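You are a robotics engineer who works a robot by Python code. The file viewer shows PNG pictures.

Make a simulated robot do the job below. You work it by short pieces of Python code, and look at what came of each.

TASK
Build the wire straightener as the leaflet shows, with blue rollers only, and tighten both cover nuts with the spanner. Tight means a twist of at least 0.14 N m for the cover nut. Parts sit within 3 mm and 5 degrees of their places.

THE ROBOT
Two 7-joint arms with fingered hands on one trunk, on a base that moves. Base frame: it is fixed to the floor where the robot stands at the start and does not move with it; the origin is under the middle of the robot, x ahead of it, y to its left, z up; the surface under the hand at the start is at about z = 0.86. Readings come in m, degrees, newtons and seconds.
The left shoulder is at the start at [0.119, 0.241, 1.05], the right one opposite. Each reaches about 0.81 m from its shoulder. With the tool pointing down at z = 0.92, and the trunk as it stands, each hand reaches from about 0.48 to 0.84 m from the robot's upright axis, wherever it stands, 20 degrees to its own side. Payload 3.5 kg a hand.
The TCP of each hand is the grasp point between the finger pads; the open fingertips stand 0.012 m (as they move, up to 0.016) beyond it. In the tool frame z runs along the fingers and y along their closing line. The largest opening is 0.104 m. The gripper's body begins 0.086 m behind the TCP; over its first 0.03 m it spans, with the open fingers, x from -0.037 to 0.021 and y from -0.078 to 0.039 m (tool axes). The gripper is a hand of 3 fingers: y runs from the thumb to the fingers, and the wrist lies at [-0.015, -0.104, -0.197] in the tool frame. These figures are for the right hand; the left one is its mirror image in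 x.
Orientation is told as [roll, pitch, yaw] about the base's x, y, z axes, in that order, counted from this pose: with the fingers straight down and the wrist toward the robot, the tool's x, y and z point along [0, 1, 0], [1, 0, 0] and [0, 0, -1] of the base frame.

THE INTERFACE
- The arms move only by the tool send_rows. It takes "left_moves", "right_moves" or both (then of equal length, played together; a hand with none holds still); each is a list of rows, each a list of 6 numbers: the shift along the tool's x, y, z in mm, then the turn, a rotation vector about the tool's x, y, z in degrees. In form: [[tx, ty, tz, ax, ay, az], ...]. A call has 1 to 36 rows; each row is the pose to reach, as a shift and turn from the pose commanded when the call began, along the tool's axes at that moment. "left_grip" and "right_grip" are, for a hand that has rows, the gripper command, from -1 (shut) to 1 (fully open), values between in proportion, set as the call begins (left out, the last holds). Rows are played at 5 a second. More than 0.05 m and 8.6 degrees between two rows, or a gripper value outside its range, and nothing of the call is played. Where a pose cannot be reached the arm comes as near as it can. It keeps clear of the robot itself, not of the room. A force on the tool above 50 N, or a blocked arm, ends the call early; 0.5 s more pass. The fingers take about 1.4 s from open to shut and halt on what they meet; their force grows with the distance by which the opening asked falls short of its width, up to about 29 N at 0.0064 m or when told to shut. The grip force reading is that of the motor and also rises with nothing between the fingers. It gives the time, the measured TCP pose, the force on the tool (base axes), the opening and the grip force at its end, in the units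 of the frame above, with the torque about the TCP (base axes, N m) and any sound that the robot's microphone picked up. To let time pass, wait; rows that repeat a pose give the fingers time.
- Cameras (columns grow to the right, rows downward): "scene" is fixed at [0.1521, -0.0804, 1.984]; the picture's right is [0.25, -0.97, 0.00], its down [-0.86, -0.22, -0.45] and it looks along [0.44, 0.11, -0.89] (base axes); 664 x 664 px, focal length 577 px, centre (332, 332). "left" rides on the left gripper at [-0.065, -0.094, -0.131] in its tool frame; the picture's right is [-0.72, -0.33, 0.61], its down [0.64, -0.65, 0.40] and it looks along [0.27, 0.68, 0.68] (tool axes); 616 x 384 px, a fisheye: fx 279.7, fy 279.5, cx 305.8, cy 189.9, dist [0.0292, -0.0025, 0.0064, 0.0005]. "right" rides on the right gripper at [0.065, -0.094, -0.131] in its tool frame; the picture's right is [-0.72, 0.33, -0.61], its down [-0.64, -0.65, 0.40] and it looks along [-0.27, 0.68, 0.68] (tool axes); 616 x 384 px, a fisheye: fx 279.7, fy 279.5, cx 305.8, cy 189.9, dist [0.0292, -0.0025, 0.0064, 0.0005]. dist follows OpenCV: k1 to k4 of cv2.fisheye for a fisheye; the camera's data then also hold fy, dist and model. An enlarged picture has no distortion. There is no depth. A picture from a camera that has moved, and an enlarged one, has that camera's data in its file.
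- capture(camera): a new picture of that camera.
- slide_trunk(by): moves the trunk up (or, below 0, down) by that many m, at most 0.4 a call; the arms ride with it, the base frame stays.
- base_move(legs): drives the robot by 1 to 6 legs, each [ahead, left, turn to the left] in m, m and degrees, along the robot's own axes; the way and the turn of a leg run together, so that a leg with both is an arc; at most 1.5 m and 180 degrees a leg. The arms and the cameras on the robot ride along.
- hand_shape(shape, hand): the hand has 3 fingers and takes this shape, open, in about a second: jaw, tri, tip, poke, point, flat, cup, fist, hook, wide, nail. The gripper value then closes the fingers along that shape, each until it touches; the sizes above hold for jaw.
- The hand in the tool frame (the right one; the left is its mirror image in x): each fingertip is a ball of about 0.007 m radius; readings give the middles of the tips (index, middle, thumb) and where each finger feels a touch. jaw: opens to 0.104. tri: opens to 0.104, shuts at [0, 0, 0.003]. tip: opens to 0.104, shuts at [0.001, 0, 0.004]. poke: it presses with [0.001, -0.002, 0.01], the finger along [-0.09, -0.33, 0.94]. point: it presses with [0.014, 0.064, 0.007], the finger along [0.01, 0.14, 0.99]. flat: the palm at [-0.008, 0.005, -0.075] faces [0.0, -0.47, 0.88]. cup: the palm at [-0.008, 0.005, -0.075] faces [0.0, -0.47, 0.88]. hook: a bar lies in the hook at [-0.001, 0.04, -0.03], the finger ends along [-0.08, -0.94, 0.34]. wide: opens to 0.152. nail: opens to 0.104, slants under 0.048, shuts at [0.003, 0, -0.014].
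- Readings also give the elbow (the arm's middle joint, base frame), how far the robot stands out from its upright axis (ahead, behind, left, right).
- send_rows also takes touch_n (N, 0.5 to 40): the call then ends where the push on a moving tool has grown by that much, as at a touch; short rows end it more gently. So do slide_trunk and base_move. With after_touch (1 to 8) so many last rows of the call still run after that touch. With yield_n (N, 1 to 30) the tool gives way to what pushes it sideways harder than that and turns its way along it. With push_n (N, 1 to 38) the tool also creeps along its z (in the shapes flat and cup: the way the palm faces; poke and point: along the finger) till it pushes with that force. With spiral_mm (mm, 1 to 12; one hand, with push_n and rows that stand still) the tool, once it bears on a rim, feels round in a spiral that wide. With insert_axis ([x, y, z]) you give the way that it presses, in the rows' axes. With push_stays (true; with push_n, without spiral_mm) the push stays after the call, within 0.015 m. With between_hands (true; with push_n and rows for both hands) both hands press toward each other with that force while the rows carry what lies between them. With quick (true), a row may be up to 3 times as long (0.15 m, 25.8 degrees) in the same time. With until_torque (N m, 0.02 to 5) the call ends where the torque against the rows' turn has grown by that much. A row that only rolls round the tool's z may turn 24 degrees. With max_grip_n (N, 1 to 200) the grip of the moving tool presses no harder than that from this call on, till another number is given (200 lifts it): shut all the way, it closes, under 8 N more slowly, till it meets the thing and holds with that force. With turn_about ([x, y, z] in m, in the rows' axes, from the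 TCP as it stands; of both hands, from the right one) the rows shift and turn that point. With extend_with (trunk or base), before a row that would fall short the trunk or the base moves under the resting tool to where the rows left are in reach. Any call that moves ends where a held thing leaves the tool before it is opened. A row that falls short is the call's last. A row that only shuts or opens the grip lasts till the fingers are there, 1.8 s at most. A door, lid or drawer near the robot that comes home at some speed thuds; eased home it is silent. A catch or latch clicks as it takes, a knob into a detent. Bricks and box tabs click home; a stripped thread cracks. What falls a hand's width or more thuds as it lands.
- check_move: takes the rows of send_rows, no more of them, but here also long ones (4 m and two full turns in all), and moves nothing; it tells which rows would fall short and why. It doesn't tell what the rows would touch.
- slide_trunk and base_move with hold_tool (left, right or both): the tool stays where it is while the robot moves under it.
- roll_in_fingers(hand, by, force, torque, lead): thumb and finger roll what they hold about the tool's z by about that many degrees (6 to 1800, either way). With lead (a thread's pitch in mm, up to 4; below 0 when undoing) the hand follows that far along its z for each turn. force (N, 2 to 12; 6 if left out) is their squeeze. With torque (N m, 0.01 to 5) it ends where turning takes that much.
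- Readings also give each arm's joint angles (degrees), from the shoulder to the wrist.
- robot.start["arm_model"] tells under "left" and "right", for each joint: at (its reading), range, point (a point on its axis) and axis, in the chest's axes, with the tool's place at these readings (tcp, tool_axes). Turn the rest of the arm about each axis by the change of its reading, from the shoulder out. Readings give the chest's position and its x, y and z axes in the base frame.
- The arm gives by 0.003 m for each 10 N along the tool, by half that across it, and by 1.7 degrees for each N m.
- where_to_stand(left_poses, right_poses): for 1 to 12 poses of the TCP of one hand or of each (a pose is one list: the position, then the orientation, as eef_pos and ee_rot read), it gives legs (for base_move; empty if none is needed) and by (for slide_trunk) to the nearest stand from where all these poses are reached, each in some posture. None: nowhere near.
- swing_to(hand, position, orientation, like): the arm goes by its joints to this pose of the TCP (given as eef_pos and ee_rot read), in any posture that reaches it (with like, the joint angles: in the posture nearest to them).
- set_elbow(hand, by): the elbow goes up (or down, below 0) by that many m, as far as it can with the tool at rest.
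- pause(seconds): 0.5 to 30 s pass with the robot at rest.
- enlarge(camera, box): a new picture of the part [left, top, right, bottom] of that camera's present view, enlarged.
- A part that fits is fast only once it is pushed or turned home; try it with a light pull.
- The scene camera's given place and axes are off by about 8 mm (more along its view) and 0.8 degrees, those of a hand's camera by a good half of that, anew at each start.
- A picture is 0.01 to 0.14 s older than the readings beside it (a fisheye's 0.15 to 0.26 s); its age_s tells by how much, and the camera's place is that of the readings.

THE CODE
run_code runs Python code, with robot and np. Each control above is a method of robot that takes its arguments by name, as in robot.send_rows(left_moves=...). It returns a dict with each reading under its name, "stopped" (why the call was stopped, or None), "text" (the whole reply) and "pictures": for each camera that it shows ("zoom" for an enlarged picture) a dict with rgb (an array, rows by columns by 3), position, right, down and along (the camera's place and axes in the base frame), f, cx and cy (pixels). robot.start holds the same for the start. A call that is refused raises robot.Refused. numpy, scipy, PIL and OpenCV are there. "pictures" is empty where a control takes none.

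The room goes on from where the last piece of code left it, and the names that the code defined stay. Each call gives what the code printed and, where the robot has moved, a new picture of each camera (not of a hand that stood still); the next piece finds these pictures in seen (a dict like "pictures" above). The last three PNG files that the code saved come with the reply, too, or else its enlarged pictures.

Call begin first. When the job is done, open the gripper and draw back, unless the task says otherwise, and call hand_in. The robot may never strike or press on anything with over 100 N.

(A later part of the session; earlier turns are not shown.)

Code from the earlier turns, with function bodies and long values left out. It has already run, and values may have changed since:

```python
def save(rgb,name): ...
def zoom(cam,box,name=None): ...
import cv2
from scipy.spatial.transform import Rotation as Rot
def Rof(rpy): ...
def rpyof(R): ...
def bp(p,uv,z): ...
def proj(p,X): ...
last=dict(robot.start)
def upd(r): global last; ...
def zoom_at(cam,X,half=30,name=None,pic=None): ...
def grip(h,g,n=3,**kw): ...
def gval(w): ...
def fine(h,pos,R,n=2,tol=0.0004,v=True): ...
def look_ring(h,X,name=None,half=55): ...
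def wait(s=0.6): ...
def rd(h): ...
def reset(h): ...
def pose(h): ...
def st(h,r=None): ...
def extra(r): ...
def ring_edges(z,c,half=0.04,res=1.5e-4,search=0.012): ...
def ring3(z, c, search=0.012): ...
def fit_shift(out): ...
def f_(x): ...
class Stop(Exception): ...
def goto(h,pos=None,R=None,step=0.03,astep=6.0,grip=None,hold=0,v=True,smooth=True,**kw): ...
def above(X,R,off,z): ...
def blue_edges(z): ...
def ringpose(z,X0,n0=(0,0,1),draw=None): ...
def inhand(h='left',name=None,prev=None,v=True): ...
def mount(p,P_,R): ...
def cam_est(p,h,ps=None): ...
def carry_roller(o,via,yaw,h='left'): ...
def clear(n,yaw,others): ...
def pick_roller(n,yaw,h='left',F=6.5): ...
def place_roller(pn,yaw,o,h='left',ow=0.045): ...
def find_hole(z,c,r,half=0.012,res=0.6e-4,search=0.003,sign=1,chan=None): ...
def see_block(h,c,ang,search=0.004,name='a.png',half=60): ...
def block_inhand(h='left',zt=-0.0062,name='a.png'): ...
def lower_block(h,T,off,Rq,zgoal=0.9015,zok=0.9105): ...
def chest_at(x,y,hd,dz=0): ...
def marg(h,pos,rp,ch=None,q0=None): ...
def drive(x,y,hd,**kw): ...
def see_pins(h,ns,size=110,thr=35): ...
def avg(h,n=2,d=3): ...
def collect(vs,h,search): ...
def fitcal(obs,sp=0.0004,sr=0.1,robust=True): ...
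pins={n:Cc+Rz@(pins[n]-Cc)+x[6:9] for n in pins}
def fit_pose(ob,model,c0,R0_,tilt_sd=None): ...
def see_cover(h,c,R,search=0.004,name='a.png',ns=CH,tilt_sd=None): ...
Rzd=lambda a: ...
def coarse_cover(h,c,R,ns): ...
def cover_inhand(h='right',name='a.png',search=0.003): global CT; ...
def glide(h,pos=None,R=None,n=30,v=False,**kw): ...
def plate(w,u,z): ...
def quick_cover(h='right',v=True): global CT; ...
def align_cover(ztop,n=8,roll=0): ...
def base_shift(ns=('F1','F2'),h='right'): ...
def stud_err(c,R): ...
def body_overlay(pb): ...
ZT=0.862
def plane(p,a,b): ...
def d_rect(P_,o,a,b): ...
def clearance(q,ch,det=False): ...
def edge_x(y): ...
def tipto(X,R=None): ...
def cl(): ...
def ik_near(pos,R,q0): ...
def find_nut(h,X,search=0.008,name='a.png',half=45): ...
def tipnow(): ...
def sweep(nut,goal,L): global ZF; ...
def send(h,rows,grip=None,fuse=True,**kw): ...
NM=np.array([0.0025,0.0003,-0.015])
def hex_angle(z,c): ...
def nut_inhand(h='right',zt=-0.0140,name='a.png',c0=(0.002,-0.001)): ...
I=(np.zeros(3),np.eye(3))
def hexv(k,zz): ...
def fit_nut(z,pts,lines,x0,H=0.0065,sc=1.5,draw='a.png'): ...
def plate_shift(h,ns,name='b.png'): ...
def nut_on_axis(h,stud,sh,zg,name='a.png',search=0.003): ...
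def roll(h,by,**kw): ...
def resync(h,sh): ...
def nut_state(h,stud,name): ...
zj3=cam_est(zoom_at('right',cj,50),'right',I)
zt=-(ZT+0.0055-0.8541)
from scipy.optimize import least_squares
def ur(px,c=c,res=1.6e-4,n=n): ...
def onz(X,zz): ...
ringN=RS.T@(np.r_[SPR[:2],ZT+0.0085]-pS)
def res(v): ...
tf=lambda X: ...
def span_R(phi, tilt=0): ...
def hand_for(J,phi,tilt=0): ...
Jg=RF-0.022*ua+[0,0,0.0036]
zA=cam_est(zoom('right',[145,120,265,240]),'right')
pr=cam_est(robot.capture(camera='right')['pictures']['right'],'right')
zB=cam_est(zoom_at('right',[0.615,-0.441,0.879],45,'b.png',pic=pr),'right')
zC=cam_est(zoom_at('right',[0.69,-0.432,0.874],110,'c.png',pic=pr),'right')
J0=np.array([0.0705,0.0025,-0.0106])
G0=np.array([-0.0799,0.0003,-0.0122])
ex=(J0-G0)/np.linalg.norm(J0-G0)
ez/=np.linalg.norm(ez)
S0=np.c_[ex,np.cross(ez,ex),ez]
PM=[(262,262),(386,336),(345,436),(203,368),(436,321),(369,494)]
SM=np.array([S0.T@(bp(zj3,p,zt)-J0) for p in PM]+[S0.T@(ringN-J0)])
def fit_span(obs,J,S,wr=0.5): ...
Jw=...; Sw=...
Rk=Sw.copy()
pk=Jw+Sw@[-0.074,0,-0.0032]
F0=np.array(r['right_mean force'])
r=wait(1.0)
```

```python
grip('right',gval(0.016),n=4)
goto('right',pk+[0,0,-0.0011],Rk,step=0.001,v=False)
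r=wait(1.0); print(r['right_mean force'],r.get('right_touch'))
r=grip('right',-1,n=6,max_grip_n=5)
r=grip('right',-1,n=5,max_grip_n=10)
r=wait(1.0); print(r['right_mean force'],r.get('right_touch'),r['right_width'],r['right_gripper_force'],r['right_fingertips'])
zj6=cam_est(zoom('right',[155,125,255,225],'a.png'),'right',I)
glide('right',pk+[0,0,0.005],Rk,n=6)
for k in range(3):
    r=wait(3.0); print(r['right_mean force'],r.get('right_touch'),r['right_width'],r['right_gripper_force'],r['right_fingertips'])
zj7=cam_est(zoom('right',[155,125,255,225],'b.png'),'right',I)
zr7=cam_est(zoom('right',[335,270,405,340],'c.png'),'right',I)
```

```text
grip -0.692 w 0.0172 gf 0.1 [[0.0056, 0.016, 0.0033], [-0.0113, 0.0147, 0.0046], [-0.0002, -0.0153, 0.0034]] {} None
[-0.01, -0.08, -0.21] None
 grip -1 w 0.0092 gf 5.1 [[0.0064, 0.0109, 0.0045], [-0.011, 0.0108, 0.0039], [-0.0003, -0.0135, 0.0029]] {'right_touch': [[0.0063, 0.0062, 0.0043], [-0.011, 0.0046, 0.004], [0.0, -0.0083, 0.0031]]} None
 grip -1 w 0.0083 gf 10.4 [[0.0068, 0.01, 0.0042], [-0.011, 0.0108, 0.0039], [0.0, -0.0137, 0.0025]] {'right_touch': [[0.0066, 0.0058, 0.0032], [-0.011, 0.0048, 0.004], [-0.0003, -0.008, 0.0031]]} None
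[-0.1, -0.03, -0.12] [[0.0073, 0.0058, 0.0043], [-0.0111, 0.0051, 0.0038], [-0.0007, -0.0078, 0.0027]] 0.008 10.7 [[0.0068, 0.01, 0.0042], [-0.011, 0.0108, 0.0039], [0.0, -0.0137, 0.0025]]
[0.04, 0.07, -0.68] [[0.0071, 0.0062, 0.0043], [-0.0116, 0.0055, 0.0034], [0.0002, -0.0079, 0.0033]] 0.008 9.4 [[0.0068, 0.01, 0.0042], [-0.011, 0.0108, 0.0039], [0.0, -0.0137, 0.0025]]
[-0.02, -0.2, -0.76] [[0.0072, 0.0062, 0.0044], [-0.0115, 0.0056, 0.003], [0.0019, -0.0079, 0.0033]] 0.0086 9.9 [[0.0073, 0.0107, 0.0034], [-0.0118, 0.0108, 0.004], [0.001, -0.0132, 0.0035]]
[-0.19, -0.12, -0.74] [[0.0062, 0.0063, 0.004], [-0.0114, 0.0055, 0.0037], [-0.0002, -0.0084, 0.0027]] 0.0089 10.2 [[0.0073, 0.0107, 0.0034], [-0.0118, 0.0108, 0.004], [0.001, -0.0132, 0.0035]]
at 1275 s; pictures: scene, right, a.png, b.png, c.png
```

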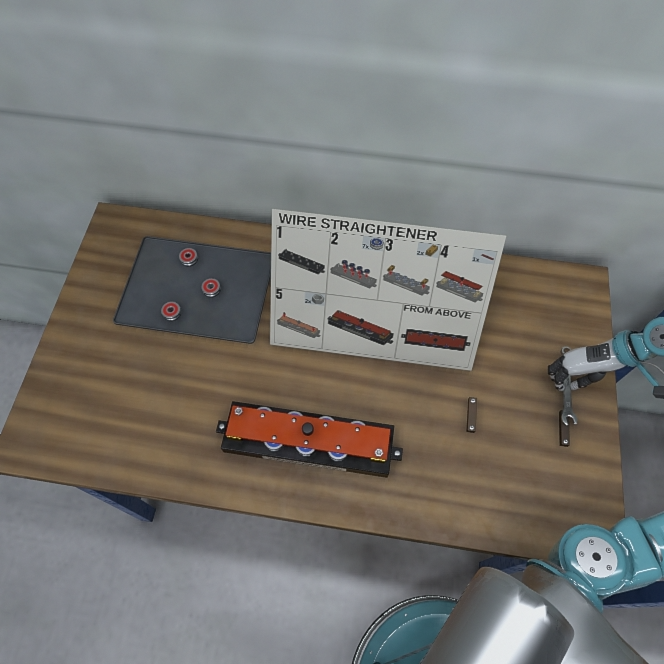

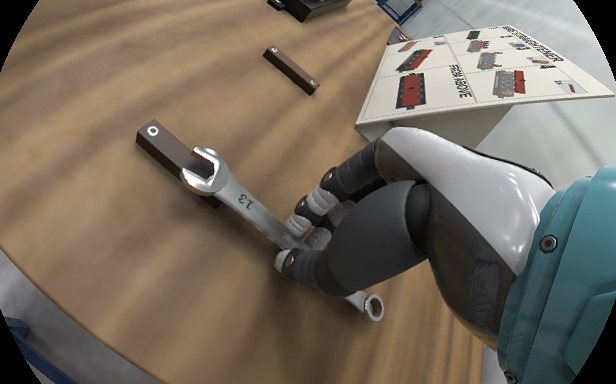

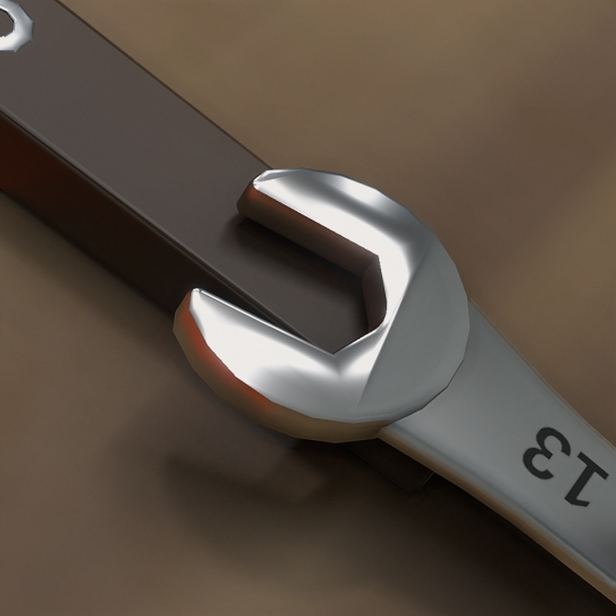

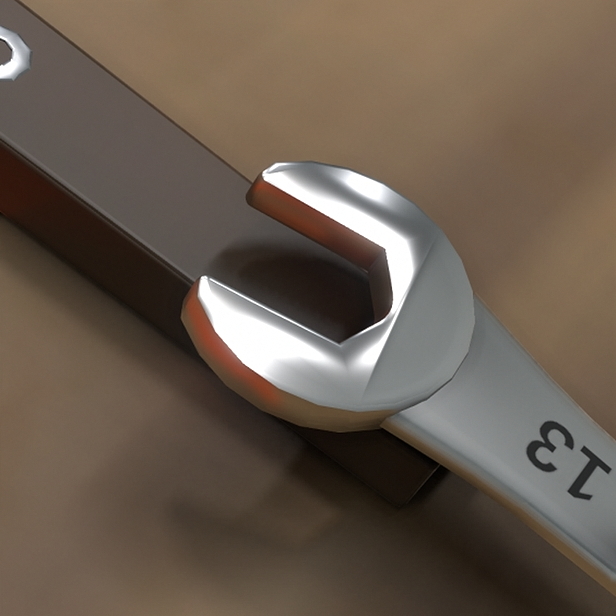

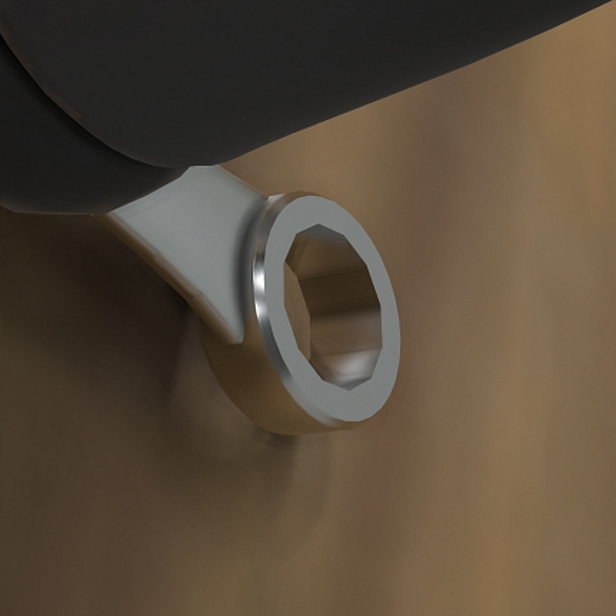

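```python
r=wait(10)
zj8=cam_est(zoom('right',[155,125,255,225],'a.png'),'right',I)
zr8=cam_est(zoom('right',[335,270,405,340]),'right',I)
def shift_im(a,b,box):
    l,t,rr,bb=box; g=lambda x:cv2.cvtColor(x['rgb'],cv2.COLOR_RGB2GRAY).astype(np.float32)
    T=g(a)[t:bb,l:rr]; M=cv2.matchTemplate(g(b),T,cv2.TM_CCOEFF_NORMED); _,mx,_,loc=cv2.minMaxLoc(M); return loc[0]-l,loc[1]-t,round(mx,3)
print(shift_im(zj7,zj8,(250,200,470,400)),shift_im(zr7,zr8,(250,190,400,420)))
J0=np.array([0.0705,0.0006,-0.0106])
ex=(J0-G0)/np.linalg.norm(J0-G0); ez=np.array([0,0,1.]); ez=ez-ex*(ez@ex); ez/=np.linalg.norm(ez); S0=np.c_[ex,np.cross(ez,ex),ez]
SM=np.array([S0.T@(bp(zj3,p,zt)-J0) for p in PM]+[S0.T@(ringN-J0)]); print((SM*1000).round(2))
Jt,St=fit_span([(zj7,{0:(265,179),1:(387,250),2:(341,346),3:(203,278),4:(436,228),5:(366,397)}),(zr7,{6:(333,307)})],np.array([0.074,-0.001,0.002]),np.eye(3))
print(Jt,Rot.from_matrix(St).as_rotvec(degrees=True),'shank at fingers',Jt+St@[-0.074,0,0])
for nm,stands in (('studR',[(-0.025,-0.37,40),(0.04,-0.44,55),(-0.06,-0.25,25),(-0.09,-0.05,0),(0.0,-0.5,55),(-0.05,-0.4,45)]),('studL',[(0.04,-0.37,55),(-0.025,-0.37,40),(0.0,-0.2,45),(0.0,-0.25,55),(-0.06,-0.25,25),(-0.09,-0.05,0),(-0.03,-0.1,35)])):
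    for sd in stands:
        ch=chest_at(*sd); out=[]
        for phi in (17,0,-20,-42,-60,-80):
            pp,RR=hand_for(np.r_[pins[nm][:2],0.922],phi); out.append(marg('right',pp,rpyof(RR),ch)[0])
        print(nm,sd,out)
```

```text
(-3, 4, 0.992) (5, 1, 0.986)
[[  11.31    4.15   -2.92]
 [  -1.86    7.41   -2.78]
 [  -5.5    -5.51   -2.74]
 [   7.82   -9.95   -2.88]
 [  -4.44   13.47   -2.75]
 [ -10.72   -8.94   -2.69]
 [-150.47   -0.01   -4.15]]
 resid [ 0.9 -2.4 -1.  -2.9  1.  -2.2  1.   1.2  0.1  4.2 -2.3  2.5  0.5 -0.6  0.  -0.1 -0.1]
[ 0.074  -0.0023  0.0005] [0.6932 0.1507 0.5137] shank at fingers [ 0.     -0.0029  0.0007]
studR (-0.025, -0.37, 40) [43, 46, 33, 23, 18, 18]
studR (0.04, -0.44, 55) [42, 31, 20, 12, 10, 12]
studR (-0.06, -0.25, 25) [39, 45, 39, 27, 20, 16]
studR (-0.09, -0.05, 0) [26, 35, 43, 45, 34, 26]
studR (0.0, -0.5, 55) [44, 46, 38, 29, 23, 17]
studR (-0.05, -0.4, 45) [43, 46, 38, 27, 22, 18]
studL (0.04, -0.37, 55) [11, 39, 44, 35, 27, 20]
studL (-0.025, -0.37, 40) [-1, -1, -1, 14, 14, 5]
studL (0.0, -0.2, 45) [43, 47, 44, 35, 27, 21]
studL (0.0, -0.25, 55) [43, 46, 43, 33, 24, 18]
studL (-0.06, -0.25, 25) [-1, -1, -1, 15, 15, 10]
studL (-0.09, -0.05, 0) [-1, -1, -1, 12, 15, 12]
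studL (-0.03, -0.1, 35) [41, 46, 43, 32, 26, 22]
at 1285 s; pictures: scene, a.png
```

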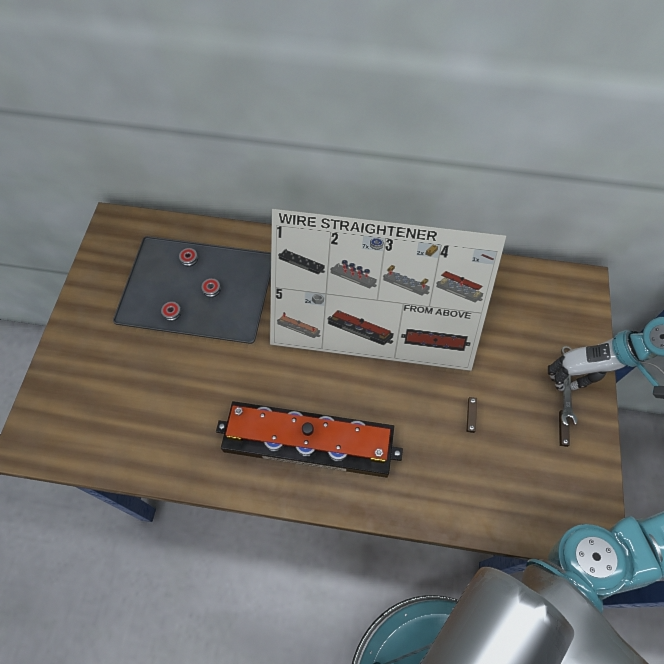

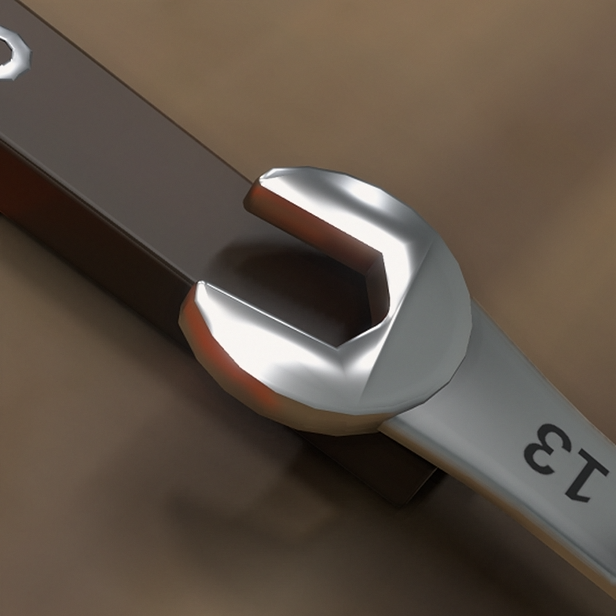

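```python
def tmatch(a,b,uv,hw=22,sr=60):
    g=lambda x:cv2.GaussianBlur(cv2.cvtColor(x['rgb'],cv2.COLOR_RGB2GRAY).astype(np.float32),(0,0),1.0)
    u,v=map(int,uv); T=g(a)[v-hw:v+hw+1,u-hw:u+hw+1]; B=g(b); l=max(u-sr-hw,0); t=max(v-sr-hw,0)
    M=cv2.matchTemplate(B[t:v+sr+hw+1,l:u+sr+hw+1],T,cv2.TM_CCOEFF_NORMED); _,mx,_,(x,y)=cv2.minMaxLoc(M)
    dx=dy=0
    if 0<x<M.shape[1]-1 and 0<y<M.shape[0]-1:
        dx=0.5*(M[y,x-1]-M[y,x+1])/(M[y,x-1]-2*M[y,x]+M[y,x+1]); dy=0.5*(M[y-1,x]-M[y+1,x])/(M[y-1,x]-2*M[y,x]+M[y+1,x])
    return np.array([l+x+dx+hw,t+y+dy+hw]).round(1),round(mx,2)
for k in range(3):
    r=wait(10)
    zj9=cam_est(zoom('right',[155,125,255,225]),'right',I); zr9=cam_est(zoom('right',[335,270,405,340]),'right',I)
    print([tmatch(zj7,zj9,uv) for uv in ((265,179),(387,250),(341,346),(203,278),(560,455))],shift_im(zr7,zr9,(250,190,400,420)),r['right_width'],r['right_touch'])
save(zj9['rgb'],'a.png'); save(zr9['rgb'],'b.png')
```

```text
[(array([263.9, 186.6], dtype=float32), 0.99), (array([386.6, 257.2], dtype=float32), 1.0), (array([339.7, 354.4], dtype=float32), 0.99), (array([201.8, 287.8], dtype=float32), 0.98), (array([560. , 462.4], dtype=float32), 0.99)] (3, 6, 0.977) 0.009 [[0.0063, 0.0057, 0.0042], [-0.0111, 0.005, 0.0032], [0.0004, -0.009, 0.0027]]
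[(array([258.2, 193.2], dtype=float32), 0.99), (array([381.4, 262.8], dtype=float32), 1.0), (array([336.3, 359.7], dtype=float32), 1.0), (array([197.8, 293.4], dtype=float32), 0.97), (array([556.8, 465.4], dtype=float32), 0.99)] (4, -3, 0.988) 0.0074 [[0.006, 0.0064, 0.0041], [-0.0116, 0.0055, 0.0035], [-0.0003, -0.0078, 0.0031]]
[(array([256.7, 195.3], dtype=float32), 0.99), (array([380.2, 264.5], dtype=float32), 1.0), (array([334.6, 361. ], dtype=float32), 0.99), (array([196.2, 295.2], dtype=float32), 0.96), (array([555.6, 466.2], dtype=float32), 0.99)] (7, -2, 0.985) 0.0074 [[0.0055, 0.0057, 0.0037], [-0.0118, 0.005, 0.0039], [0.0002, -0.0077, 0.0031]]
at 1315 s; pictures: scene, a.png, b.png
```

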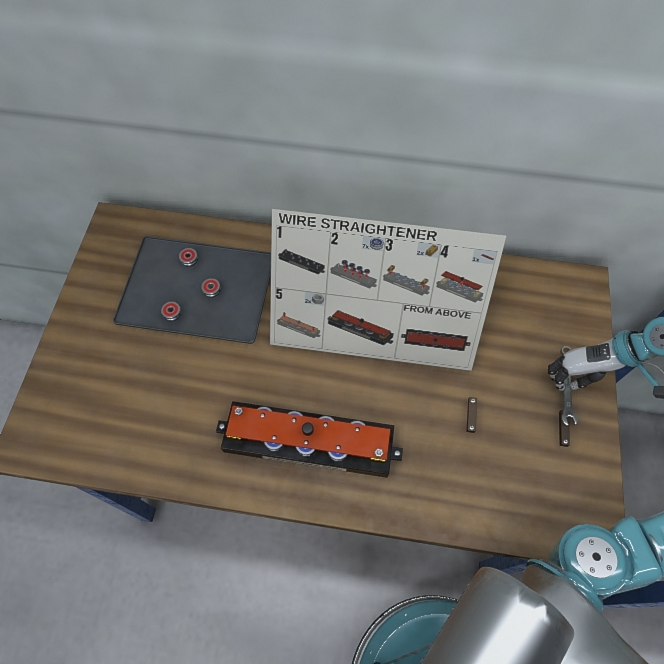

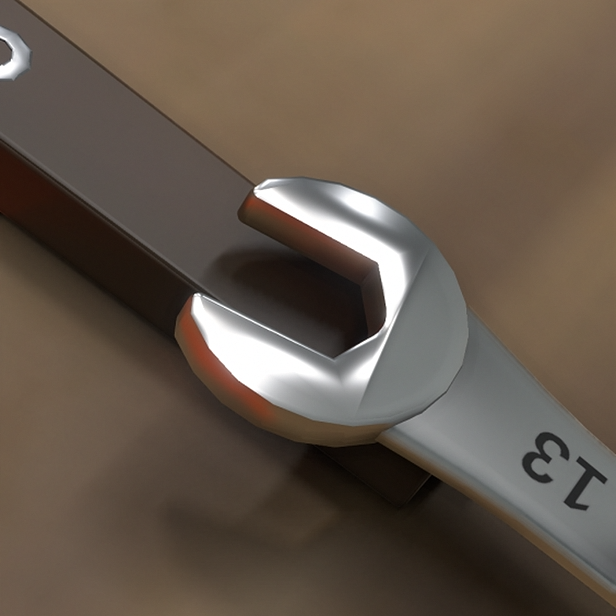

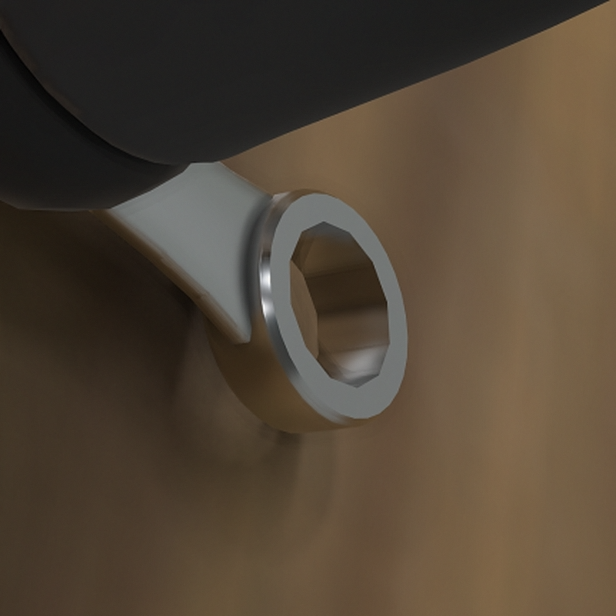

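```python
Xj=Jt+St@SM[1]; Xr=Jt+St@SM[6]
for cam,X,d in ((zj7,Xj,(-6.8,14.5)),(zr7,Xr,(7,-2))):
    Jm=np.array([proj(cam,X+np.eye(3)[i]*0.001)-proj(cam,X) for i in range(3)]).T; print(Jm.round(1),np.linalg.solve(Jm[:,1:],d))
```

```text
[[-7.6  5.3 -3.6]
 [-6.4 -5.4  4.5]] [5.3666 9.7062]
[[-6.6  1.4 -8.1]
 [-5.4 -9.7  1. ]] [ 0.1167 -0.8421]
at 1315 s; pictures: none, as the robot has not moved
```

```python
zp0=cam_est(zoom('right',[255,205,335,285],'a.png'),'right',I); print(last['right_fingertips'])
zs0=zoom_at('scene',[0.68,-0.43,0.87],55)
for k in range(3):
    r=wait(10)
    zj9=cam_est(zoom('right',[155,125,255,225]),'right',I); zr9=cam_est(zoom('right',[335,270,405,340]),'right',I)
    zp1=cam_est(zoom('right',[255,205,335,285],'b.png'),'right',I)
    print([tmatch(zj7,zj9,uv)[0] for uv in ((265,179),(387,250),(341,346),(203,278),(560,455))],shift_im(zr7,zr9,(250,190,400,420)),r['right_width'],r['right_fingertips'])
zs1=zoom_at('scene',[0.68,-0.43,0.87],55,'c.png')
print(tmatch(zs0,zs1,(372,470),30,20))
```

```text
[[0.0058, 0.0098, 0.0036], [-0.0116, 0.01, 0.0044], [0.0004, -0.0131, 0.0029]]
[array([252.3, 197.6], dtype=float32), array([376.7, 267.1], dtype=float32), array([331.5, 364.1], dtype=float32), array([192.5, 298.8], dtype=float32), array([553.9, 467.8], dtype=float32)] (6, -10, 0.979) 0.0075 [[0.0058, 0.0098, 0.0036], [-0.0108, 0.0104, 0.0043], [0.0004, -0.0131, 0.0029]]
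[array([252.3, 197.6], dtype=float32), array([376.7, 267.1], dtype=float32), array([331.5, 364.1], dtype=float32), array([192.4, 298.8], dtype=float32), array([553.9, 467.8], dtype=float32)] (6, -10, 0.979) 0.0091 [[0.0066, 0.0096, 0.0041], [-0.011, 0.0102, 0.0029], [0.0009, -0.0147, 0.0027]]
[array([267.3, 191.7], dtype=float32), array([386.8, 260.2], dtype=float32), array([340.5, 354.2], dtype=float32), array([204.8, 287.2], dtype=float32), array([557.7, 460.1], dtype=float32)] (9, 7, 0.946) 0.0059 [[0.0046, 0.0112, 0.0052], [-0.0111, 0.0105, 0.0045], [-0.0005, -0.0128, 0.003]]
(array([363.9, 470.8], dtype=float32), 0.98)
at 1345 s; pictures: scene, a.png, b.png, c.png
```

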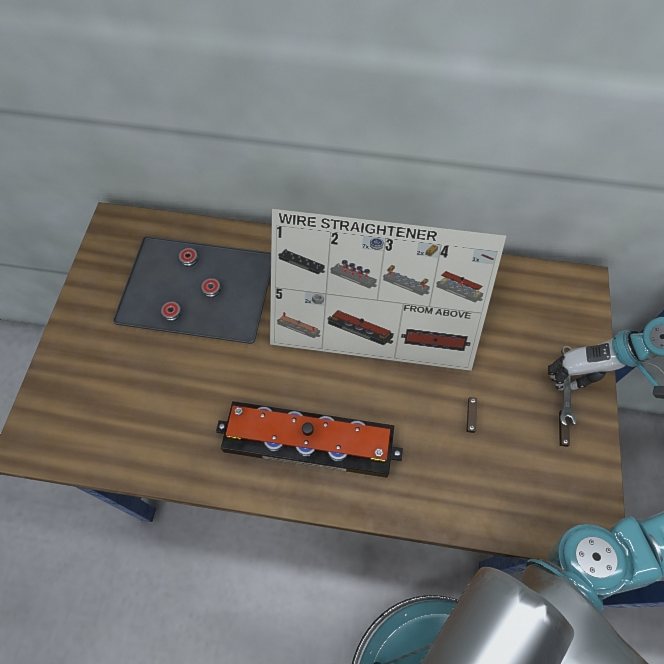

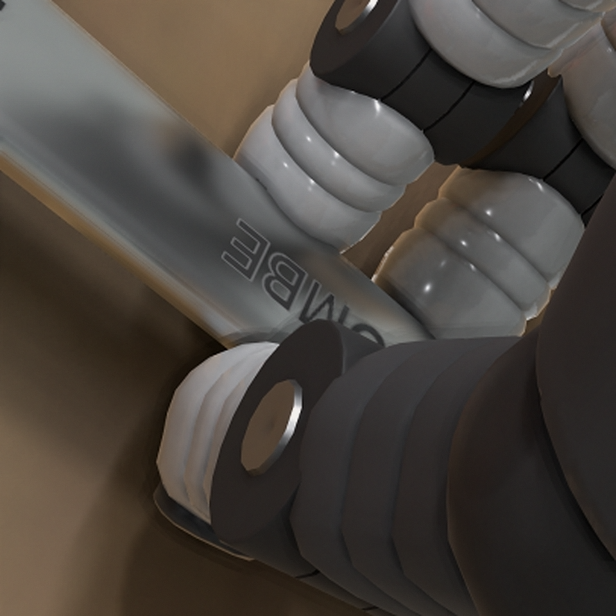

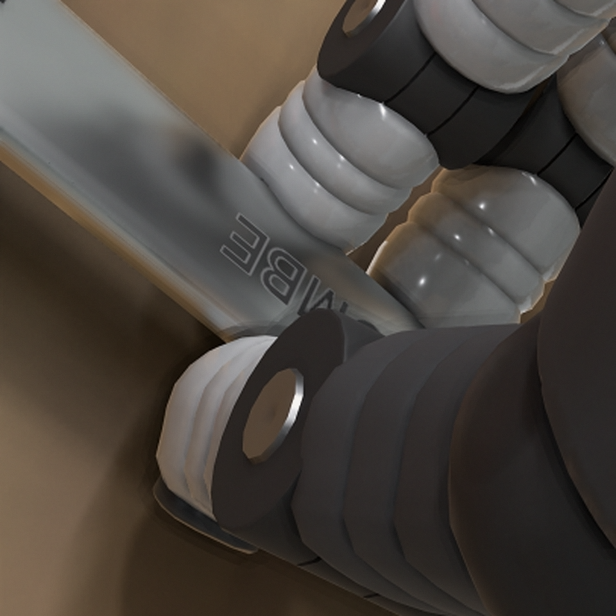

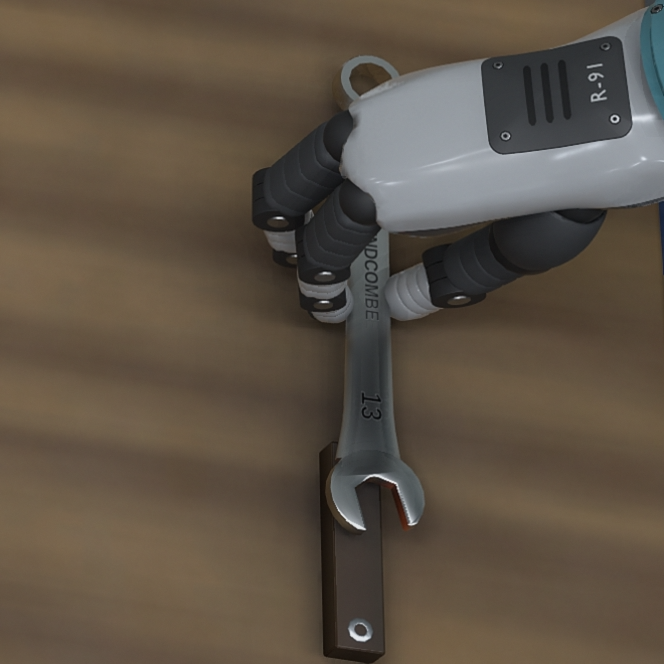

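```python
glide('right',pk+[0,0,-0.0011],Rk,n=6)
r=wait(1); print(r['right_mean force'])
grip('right',gval(0.017),n=4)
r=wait(0.6)
zj6=cam_est(zoom('right',[155,125,255,225],'a.png'),'right',I)
r=grip('right',gval(0.0115),n=4,max_grip_n=200)
r=grip('right',gval(0.0075),n=5)
r=wait(1.0); print(r['right_mean force'],r.get('right_touch'),r['right_width'],r['right_gripper_force'],r['right_fingertips'])
zj7=cam_est(zoom('right',[155,125,255,225],'b.png'),'right',I)
zoom('right',[255,205,335,285],'c.png');
```

```text
[0.12, 0.09, -0.68]
 grip -0.673 w 0.0156 gf 0.1 [[0.0063, 0.0161, 0.0038], [-0.0111, 0.0145, 0.0034], [0.0003, -0.016, 0.0032]] {} None
 grip -0.779 w 0.0119 gf 5.8 [[0.0063, 0.0115, 0.0039], [-0.0108, 0.0133, 0.0036], [-0.0003, -0.0106, 0.0027]] {'right_touch': [[0.006, 0.0063, 0.004], [-0.0113, 0.0079, 0.0028], [0.0, -0.0063, 0.0031]]} None
 grip -0.856 w 0.0107 gf 14.9 [[0.0077, 0.0106, 0.0031], [-0.0112, 0.0124, 0.004], [0.0, -0.0125, 0.0024]] {'right_touch': [[0.0063, 0.0068, 0.0033], [-0.0108, 0.0065, 0.003], [0.0008, -0.007, 0.0024]]} None
[0.04, -0.07, -0.01] [[0.0072, 0.0075, 0.0034], [-0.0115, 0.0073, 0.0031], [0.0005, -0.0075, 0.0028]] 0.0108 15.3 [[0.0077, 0.0106, 0.0031], [-0.0112, 0.0124, 0.004], [0.0, -0.0125, 0.0024]]
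at 1354 s; pictures: scene, right, a.png, b.png, c.png
```

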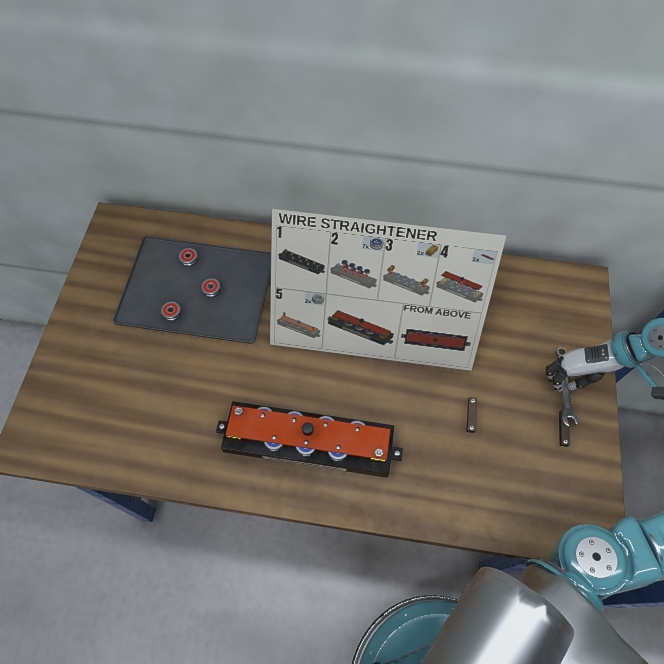

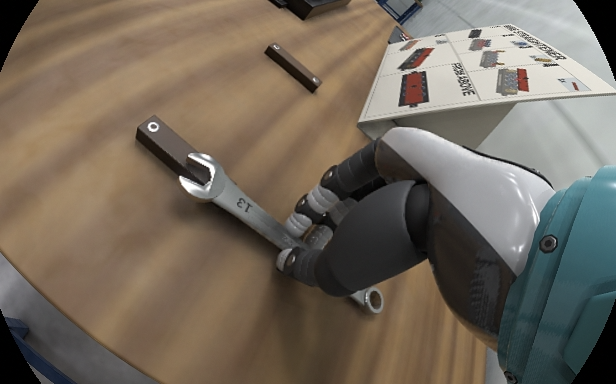

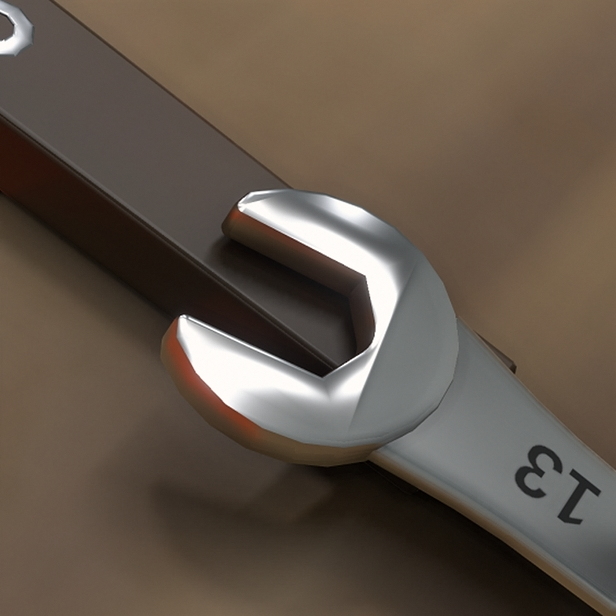

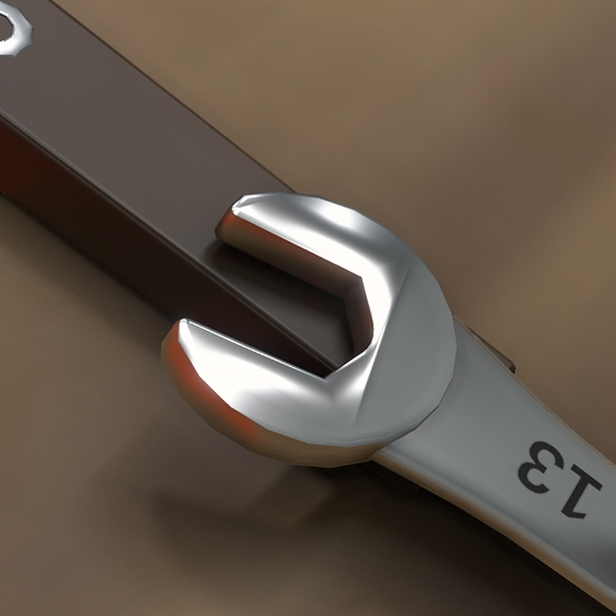

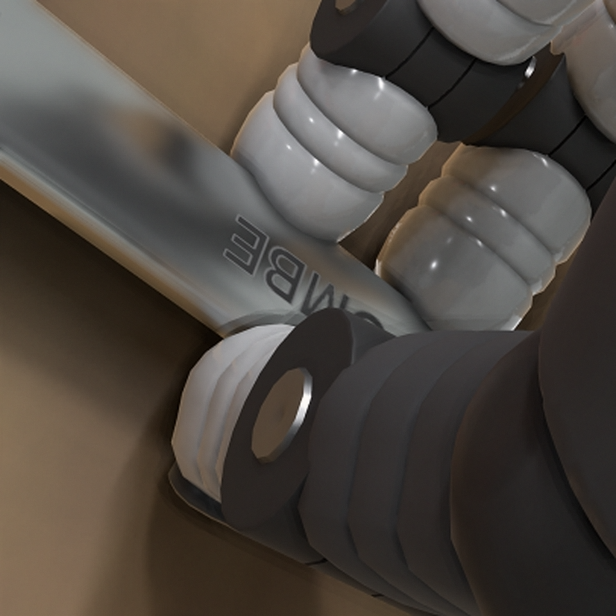

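```python
glide('right',pk+[0,0,0.004],Rk,n=6)
for k in range(6):
    r=wait(5)
    zj9=cam_est(zoom('right',[155,125,255,225]),'right',I); zr9=cam_est(zoom('right',[335,270,405,340]),'right',I)
    print([tuple(tmatch(zj7,zj9,uv)[0]) for uv in ((234,209),(361,277),(327,378),(184,321),(560,475))],shift_im(zr7,zr9,(250,190,400,420)),r['right_width'],r['right_gripper_force'],r['right_mean force'])
save(zj9['rgb'],'a.png'); save(zr9['rgb'],'b.png'); print(r['right_touch'],r['right_fingertips'])
```

```text
[(np.float32(241.8), np.float32(207.2)), (np.float32(366.1), np.float32(273.9)), (np.float32(331.2), np.float32(372.2)), (np.float32(189.8), np.float32(314.2)), (np.float32(561.3), np.float32(470.1))] (9, -51, 0.837) 0.0115 19.1 [0.14, -0.07, -0.82]
[(np.float32(236.3), np.float32(211.5)), (np.float32(362.7), np.float32(279.4)), (np.float32(329.5), np.float32(380.7)), (np.float32(186.7), np.float32(324.2)), (np.float32(562.0), np.float32(477.3))] (-3, -63, 0.688) 0.0108 15.9 [0.07, 0.11, -0.63]
[(np.float32(236.0), np.float32(211.5)), (np.float32(362.7), np.float32(279.5)), (np.float32(329.6), np.float32(380.7)), (np.float32(186.6), np.float32(324.2)), (np.float32(562.0), np.float32(477.3))] (-3, -63, 0.688) 0.0108 15.0 [0.01, 0.01, -0.64]
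[(np.float32(232.6), np.float32(219.4)), (np.float32(357.9), np.float32(285.2)), (np.float32(322.2), np.float32(385.8)), (np.float32(181.5), np.float32(329.1)), (np.float32(555.2), np.float32(480.4))] (2, -52, 0.809) 0.0106 13.4 [0.0, -0.06, -0.74]
[(np.float32(200.9), np.float32(212.6)), (np.float32(302.9), np.float32(272.1)), (np.int64(267), np.int64(416)), (np.int64(124), np.int64(319)), (np.float32(538.7), np.float32(456.0))] (-97, -1, 0.363) 0.0066 0.1 [-0.05, 0.09, -0.04]
[(np.float32(292.4), np.float32(154.5)), (np.int64(315), np.int64(217)), (np.int64(299), np.int64(438)), (np.int64(124), np.int64(319)), (np.float32(539.6), np.float32(455.2))] (-97, -1, 0.363) 0.0066 0.1 [-0.01, -0.02, 0.05]
Traceback (most recent call last):
  File "code144", line 6, in <module>
    save(zj9['rgb'],'a.png'); save(zr9['rgb'],'b.png'); print(r['right_touch'],r['right_fingertips'])
                                                              ~^^^^^^^^^^^^^^^
KeyError: 'right_touch'
at 1386 s; pictures: scene, right, a.png, b.png
```

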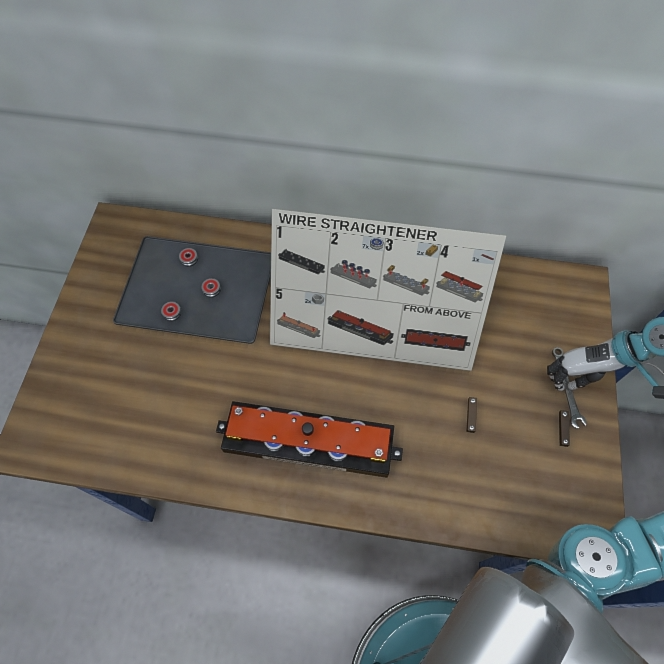

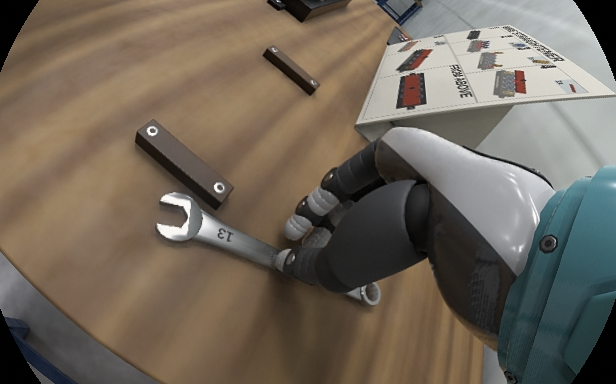

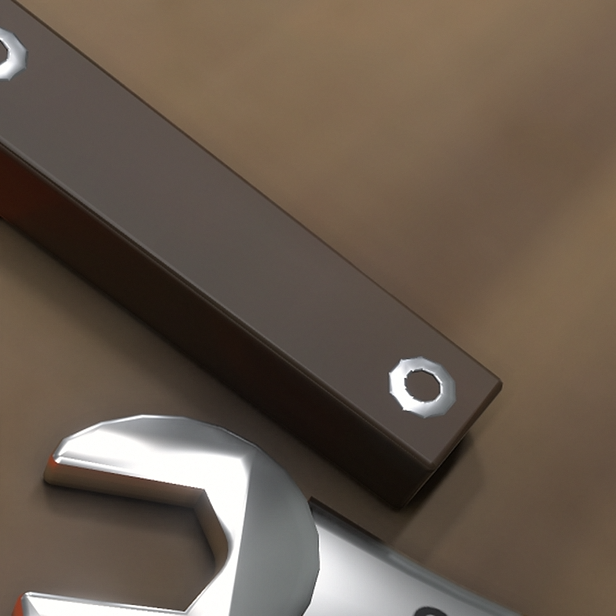

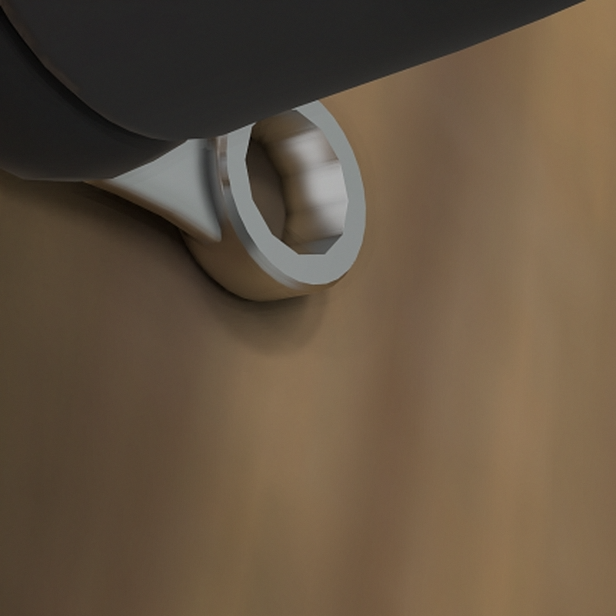

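```python
glide('right',[0.683,-0.44,0.925],Rof([0,0,108]),n=14)
r=upd(robot.hand_shape(shape='nail',hand='right')); print(r['stopped'],r['right_fingertips'])
grip('right',gval(0.022),n=6,max_grip_n=5)
glide('right',[0.683,-0.44,0.885],Rof([0,0,108]),n=10,v=True)
r=wait(0.8)
pr=cam_est(robot.capture(camera='right')['pictures']['right'],'right')
zB=cam_est(zoom_at('right',[0.615,-0.468,0.867],45,'b.png',pic=pr),'right')
zC=cam_est(zoom_at('right',[0.755,-0.415,0.87],35,'c.png',pic=pr),'right')
zs=zoom_at('scene',[0.68,-0.44,0.87],60,'a.png')
```

```text
Traceback (most recent call last):
  File "code145", line 1, in <module>
    glide('right',[0.683,-0.44,0.925],Rof([0,0,108]),n=14)
    ~~~~~^^^^^^^^^^^^^^^^^^^^^^^^^^^^^^^^^^^^^^^^^^^^^^^^^
  File "code72", line 7, in glide
    if r['stopped']: raise Stop(r['stopped'])
                     ^^^^^^^^^^^^^^^^^^^^^^^^
Stop: stopped in row 2 (right hand): the held thing left the tool; the commanded pose is now the measured one
at 1386 s; pictures: scene
```

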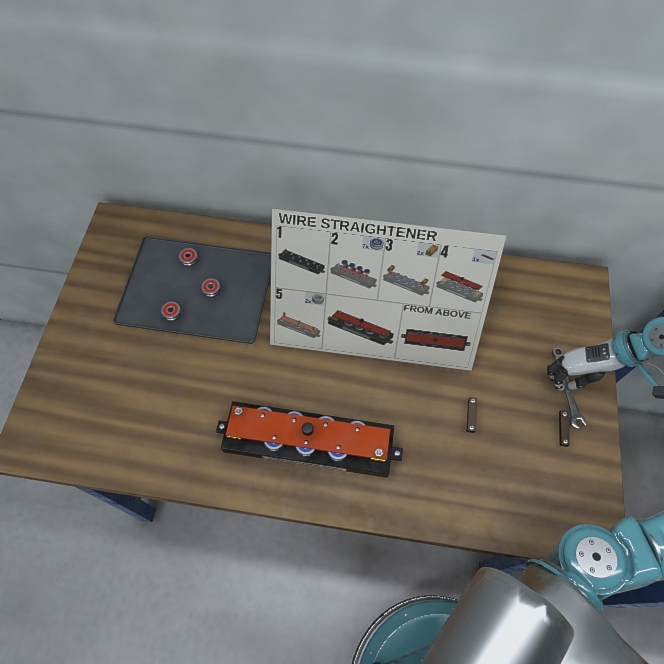

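```python
reset('right')
glide('right',[0.683,-0.44,0.925],Rof([0,0,108]),n=14)
r=upd(robot.hand_shape(shape='nail',hand='right')); print(r['stopped'],r['right_fingertips'])
grip('right',gval(0.022),n=6,max_grip_n=5)
glide('right',[0.683,-0.44,0.885],Rof([0,0,108]),n=10,v=True)
r=wait(0.8)
pr=cam_est(robot.capture(camera='right')['pictures']['right'],'right')
zB=cam_est(zoom_at('right',[0.615,-0.468,0.867],45,'b.png',pic=pr),'right')
zC=cam_est(zoom_at('right',[0.755,-0.415,0.87],35,'c.png',pic=pr),'right')
zs=zoom_at('scene',[0.68,-0.44,0.87],60,'a.png')
```

```text
None [[0.0005, 0.0576, 0.0027], [-0.0083, -0.0053, -0.0452], [0.0005, -0.0573, 0.0029]]
 grip -0.577 w 0.022 gf 0.0 [[0.002, 0.019, -0.014], [-0.0088, -0.0044, -0.0466], [0.0033, -0.0186, -0.0159]] {} None
right t 1395.1 est [ 0.6831 -0.4395  0.8848] read [0.6833, -0.4386, 0.8843] [-0.2, -0.1, 107.9] F [0.6, -0.6, 0.3] T [0.03, -0.03, -0.02] w 0.022 gf 0.0 stop None
at 1396 s; pictures: scene, right, b.png, c.png, a.png
```

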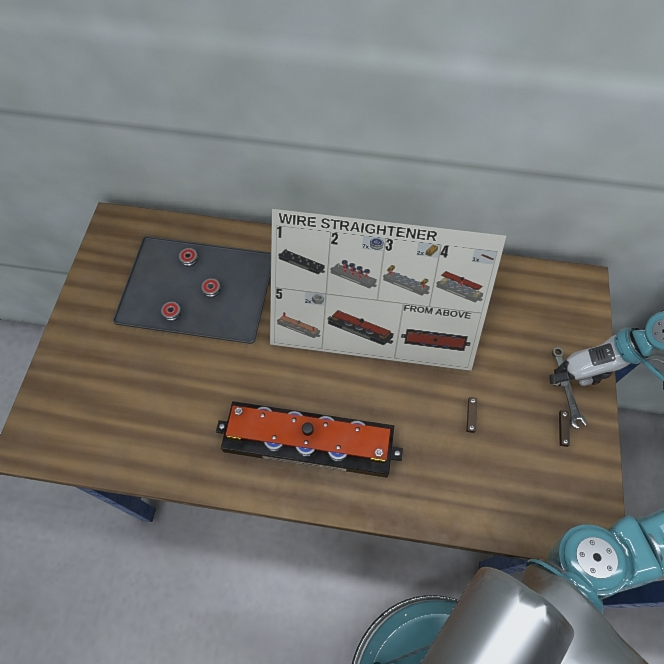

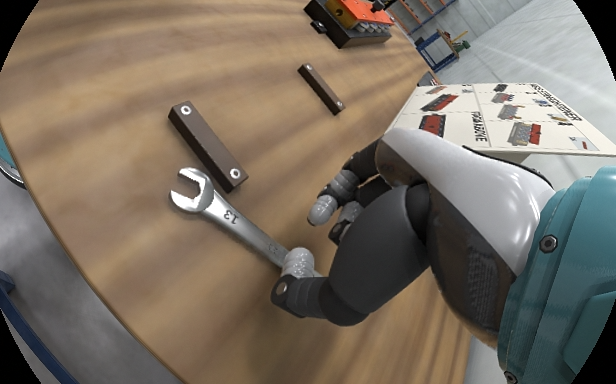

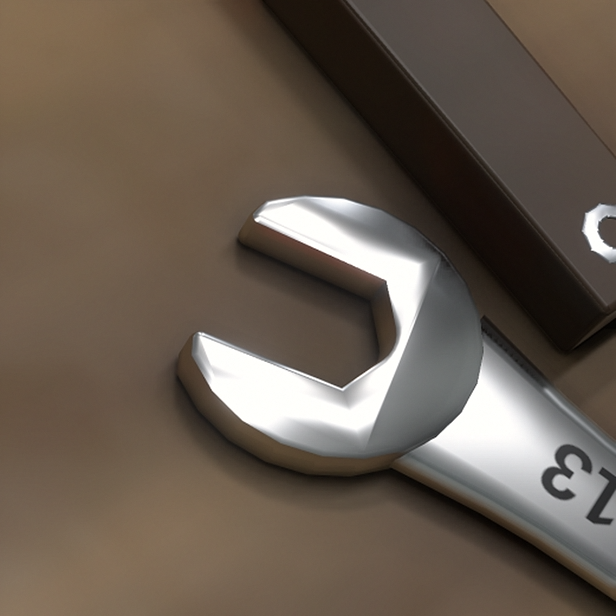

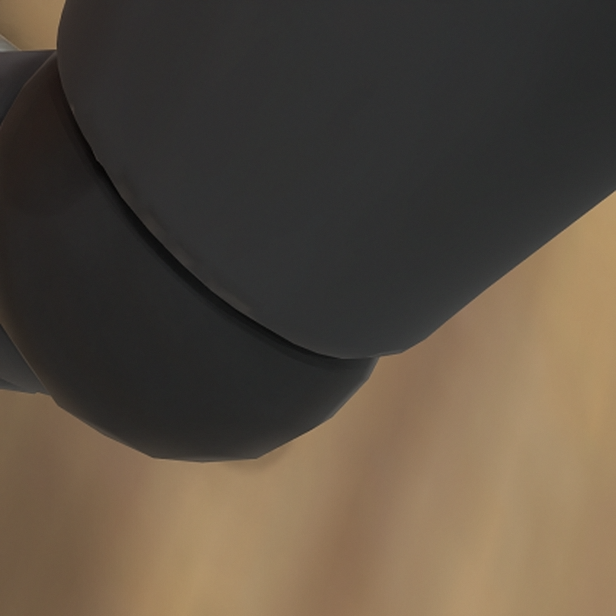

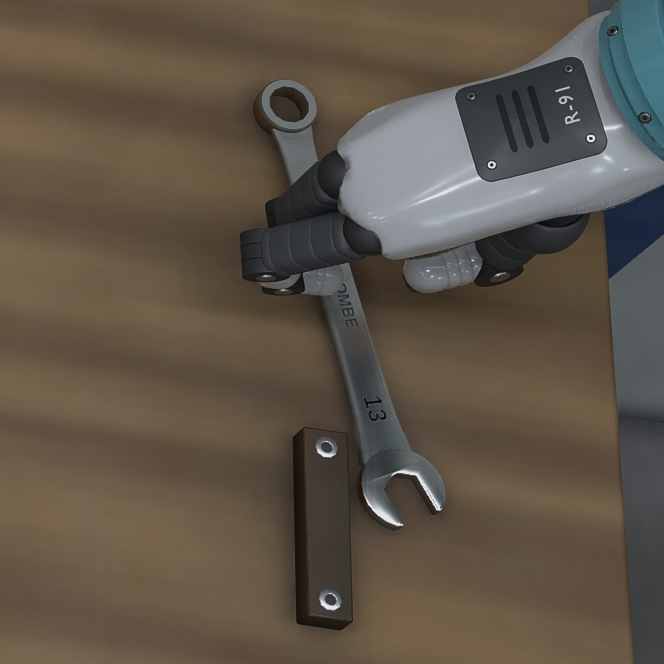

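```python
Pw=np.array([bp(zB,uv,ZT+0.0055) for uv in ((257,220),(386,281),(344,389),(197,334),(436,262),(368,449))])
a_=bp(zs,(404,487),ZT+0.0055); b_=bp(zs,(289,103),ZT+0.0085); phi=np.degrees(np.arctan2(*(b_-a_)[[1,0]])); print(a_,b_,phi,np.linalg.norm(b_-a_))
Sx=span_R(phi,-0.6); Jw=(Pw-SM[:6]@Sx.T).mean(0); print(Jw,((Pw-SM[:6]@Sx.T-Jw)*1000).round(2))
Rk=Rof([0,0,phi+90]); X=Jw+Sx@[-0.071,0,0]; pk=above(X,Rk,NM,0.8541); print(pk)
glide('right',pk+[0,0,0.0045],Rk,n=12,v=True)
r=wait(0.8)
zoom('right',[255,185,365,295],'a.png')
zs=zoom_at('scene',[0.68,-0.44,0.87],60,'b.png')
zB2=cam_est(zoom('right',[145,115,255,225],'c.png'),'right')
```

```text
[ 0.6272 -0.4707  0.8675] [ 0.7706 -0.4171  0.8705] 20.486469881497452 0.15317196017370044
[ 0.6158 -0.4688  0.8647] [[-0.07  0.08 -0.  ]
 [-0.08  0.08  0.  ]
 [ 0.01  0.13  0.  ]
 [-0.23  0.23 -0.  ]
 [ 0.07 -0.35  0.  ]
 [ 0.3  -0.17  0.  ]]
[ 0.6847 -0.4433  0.8541]
right t 1398.5 est [ 0.6847 -0.4428  0.8585] read [0.6845, -0.4411, 0.8583] [-0.2, 0.1, 110.8] F [-0.2, -0.6, -0.5] T [-0.03, -0.03, 0.03] w 0.022 gf 0.0 stop None
at 1399 s; pictures: scene, right, a.png, b.png, c.png
```

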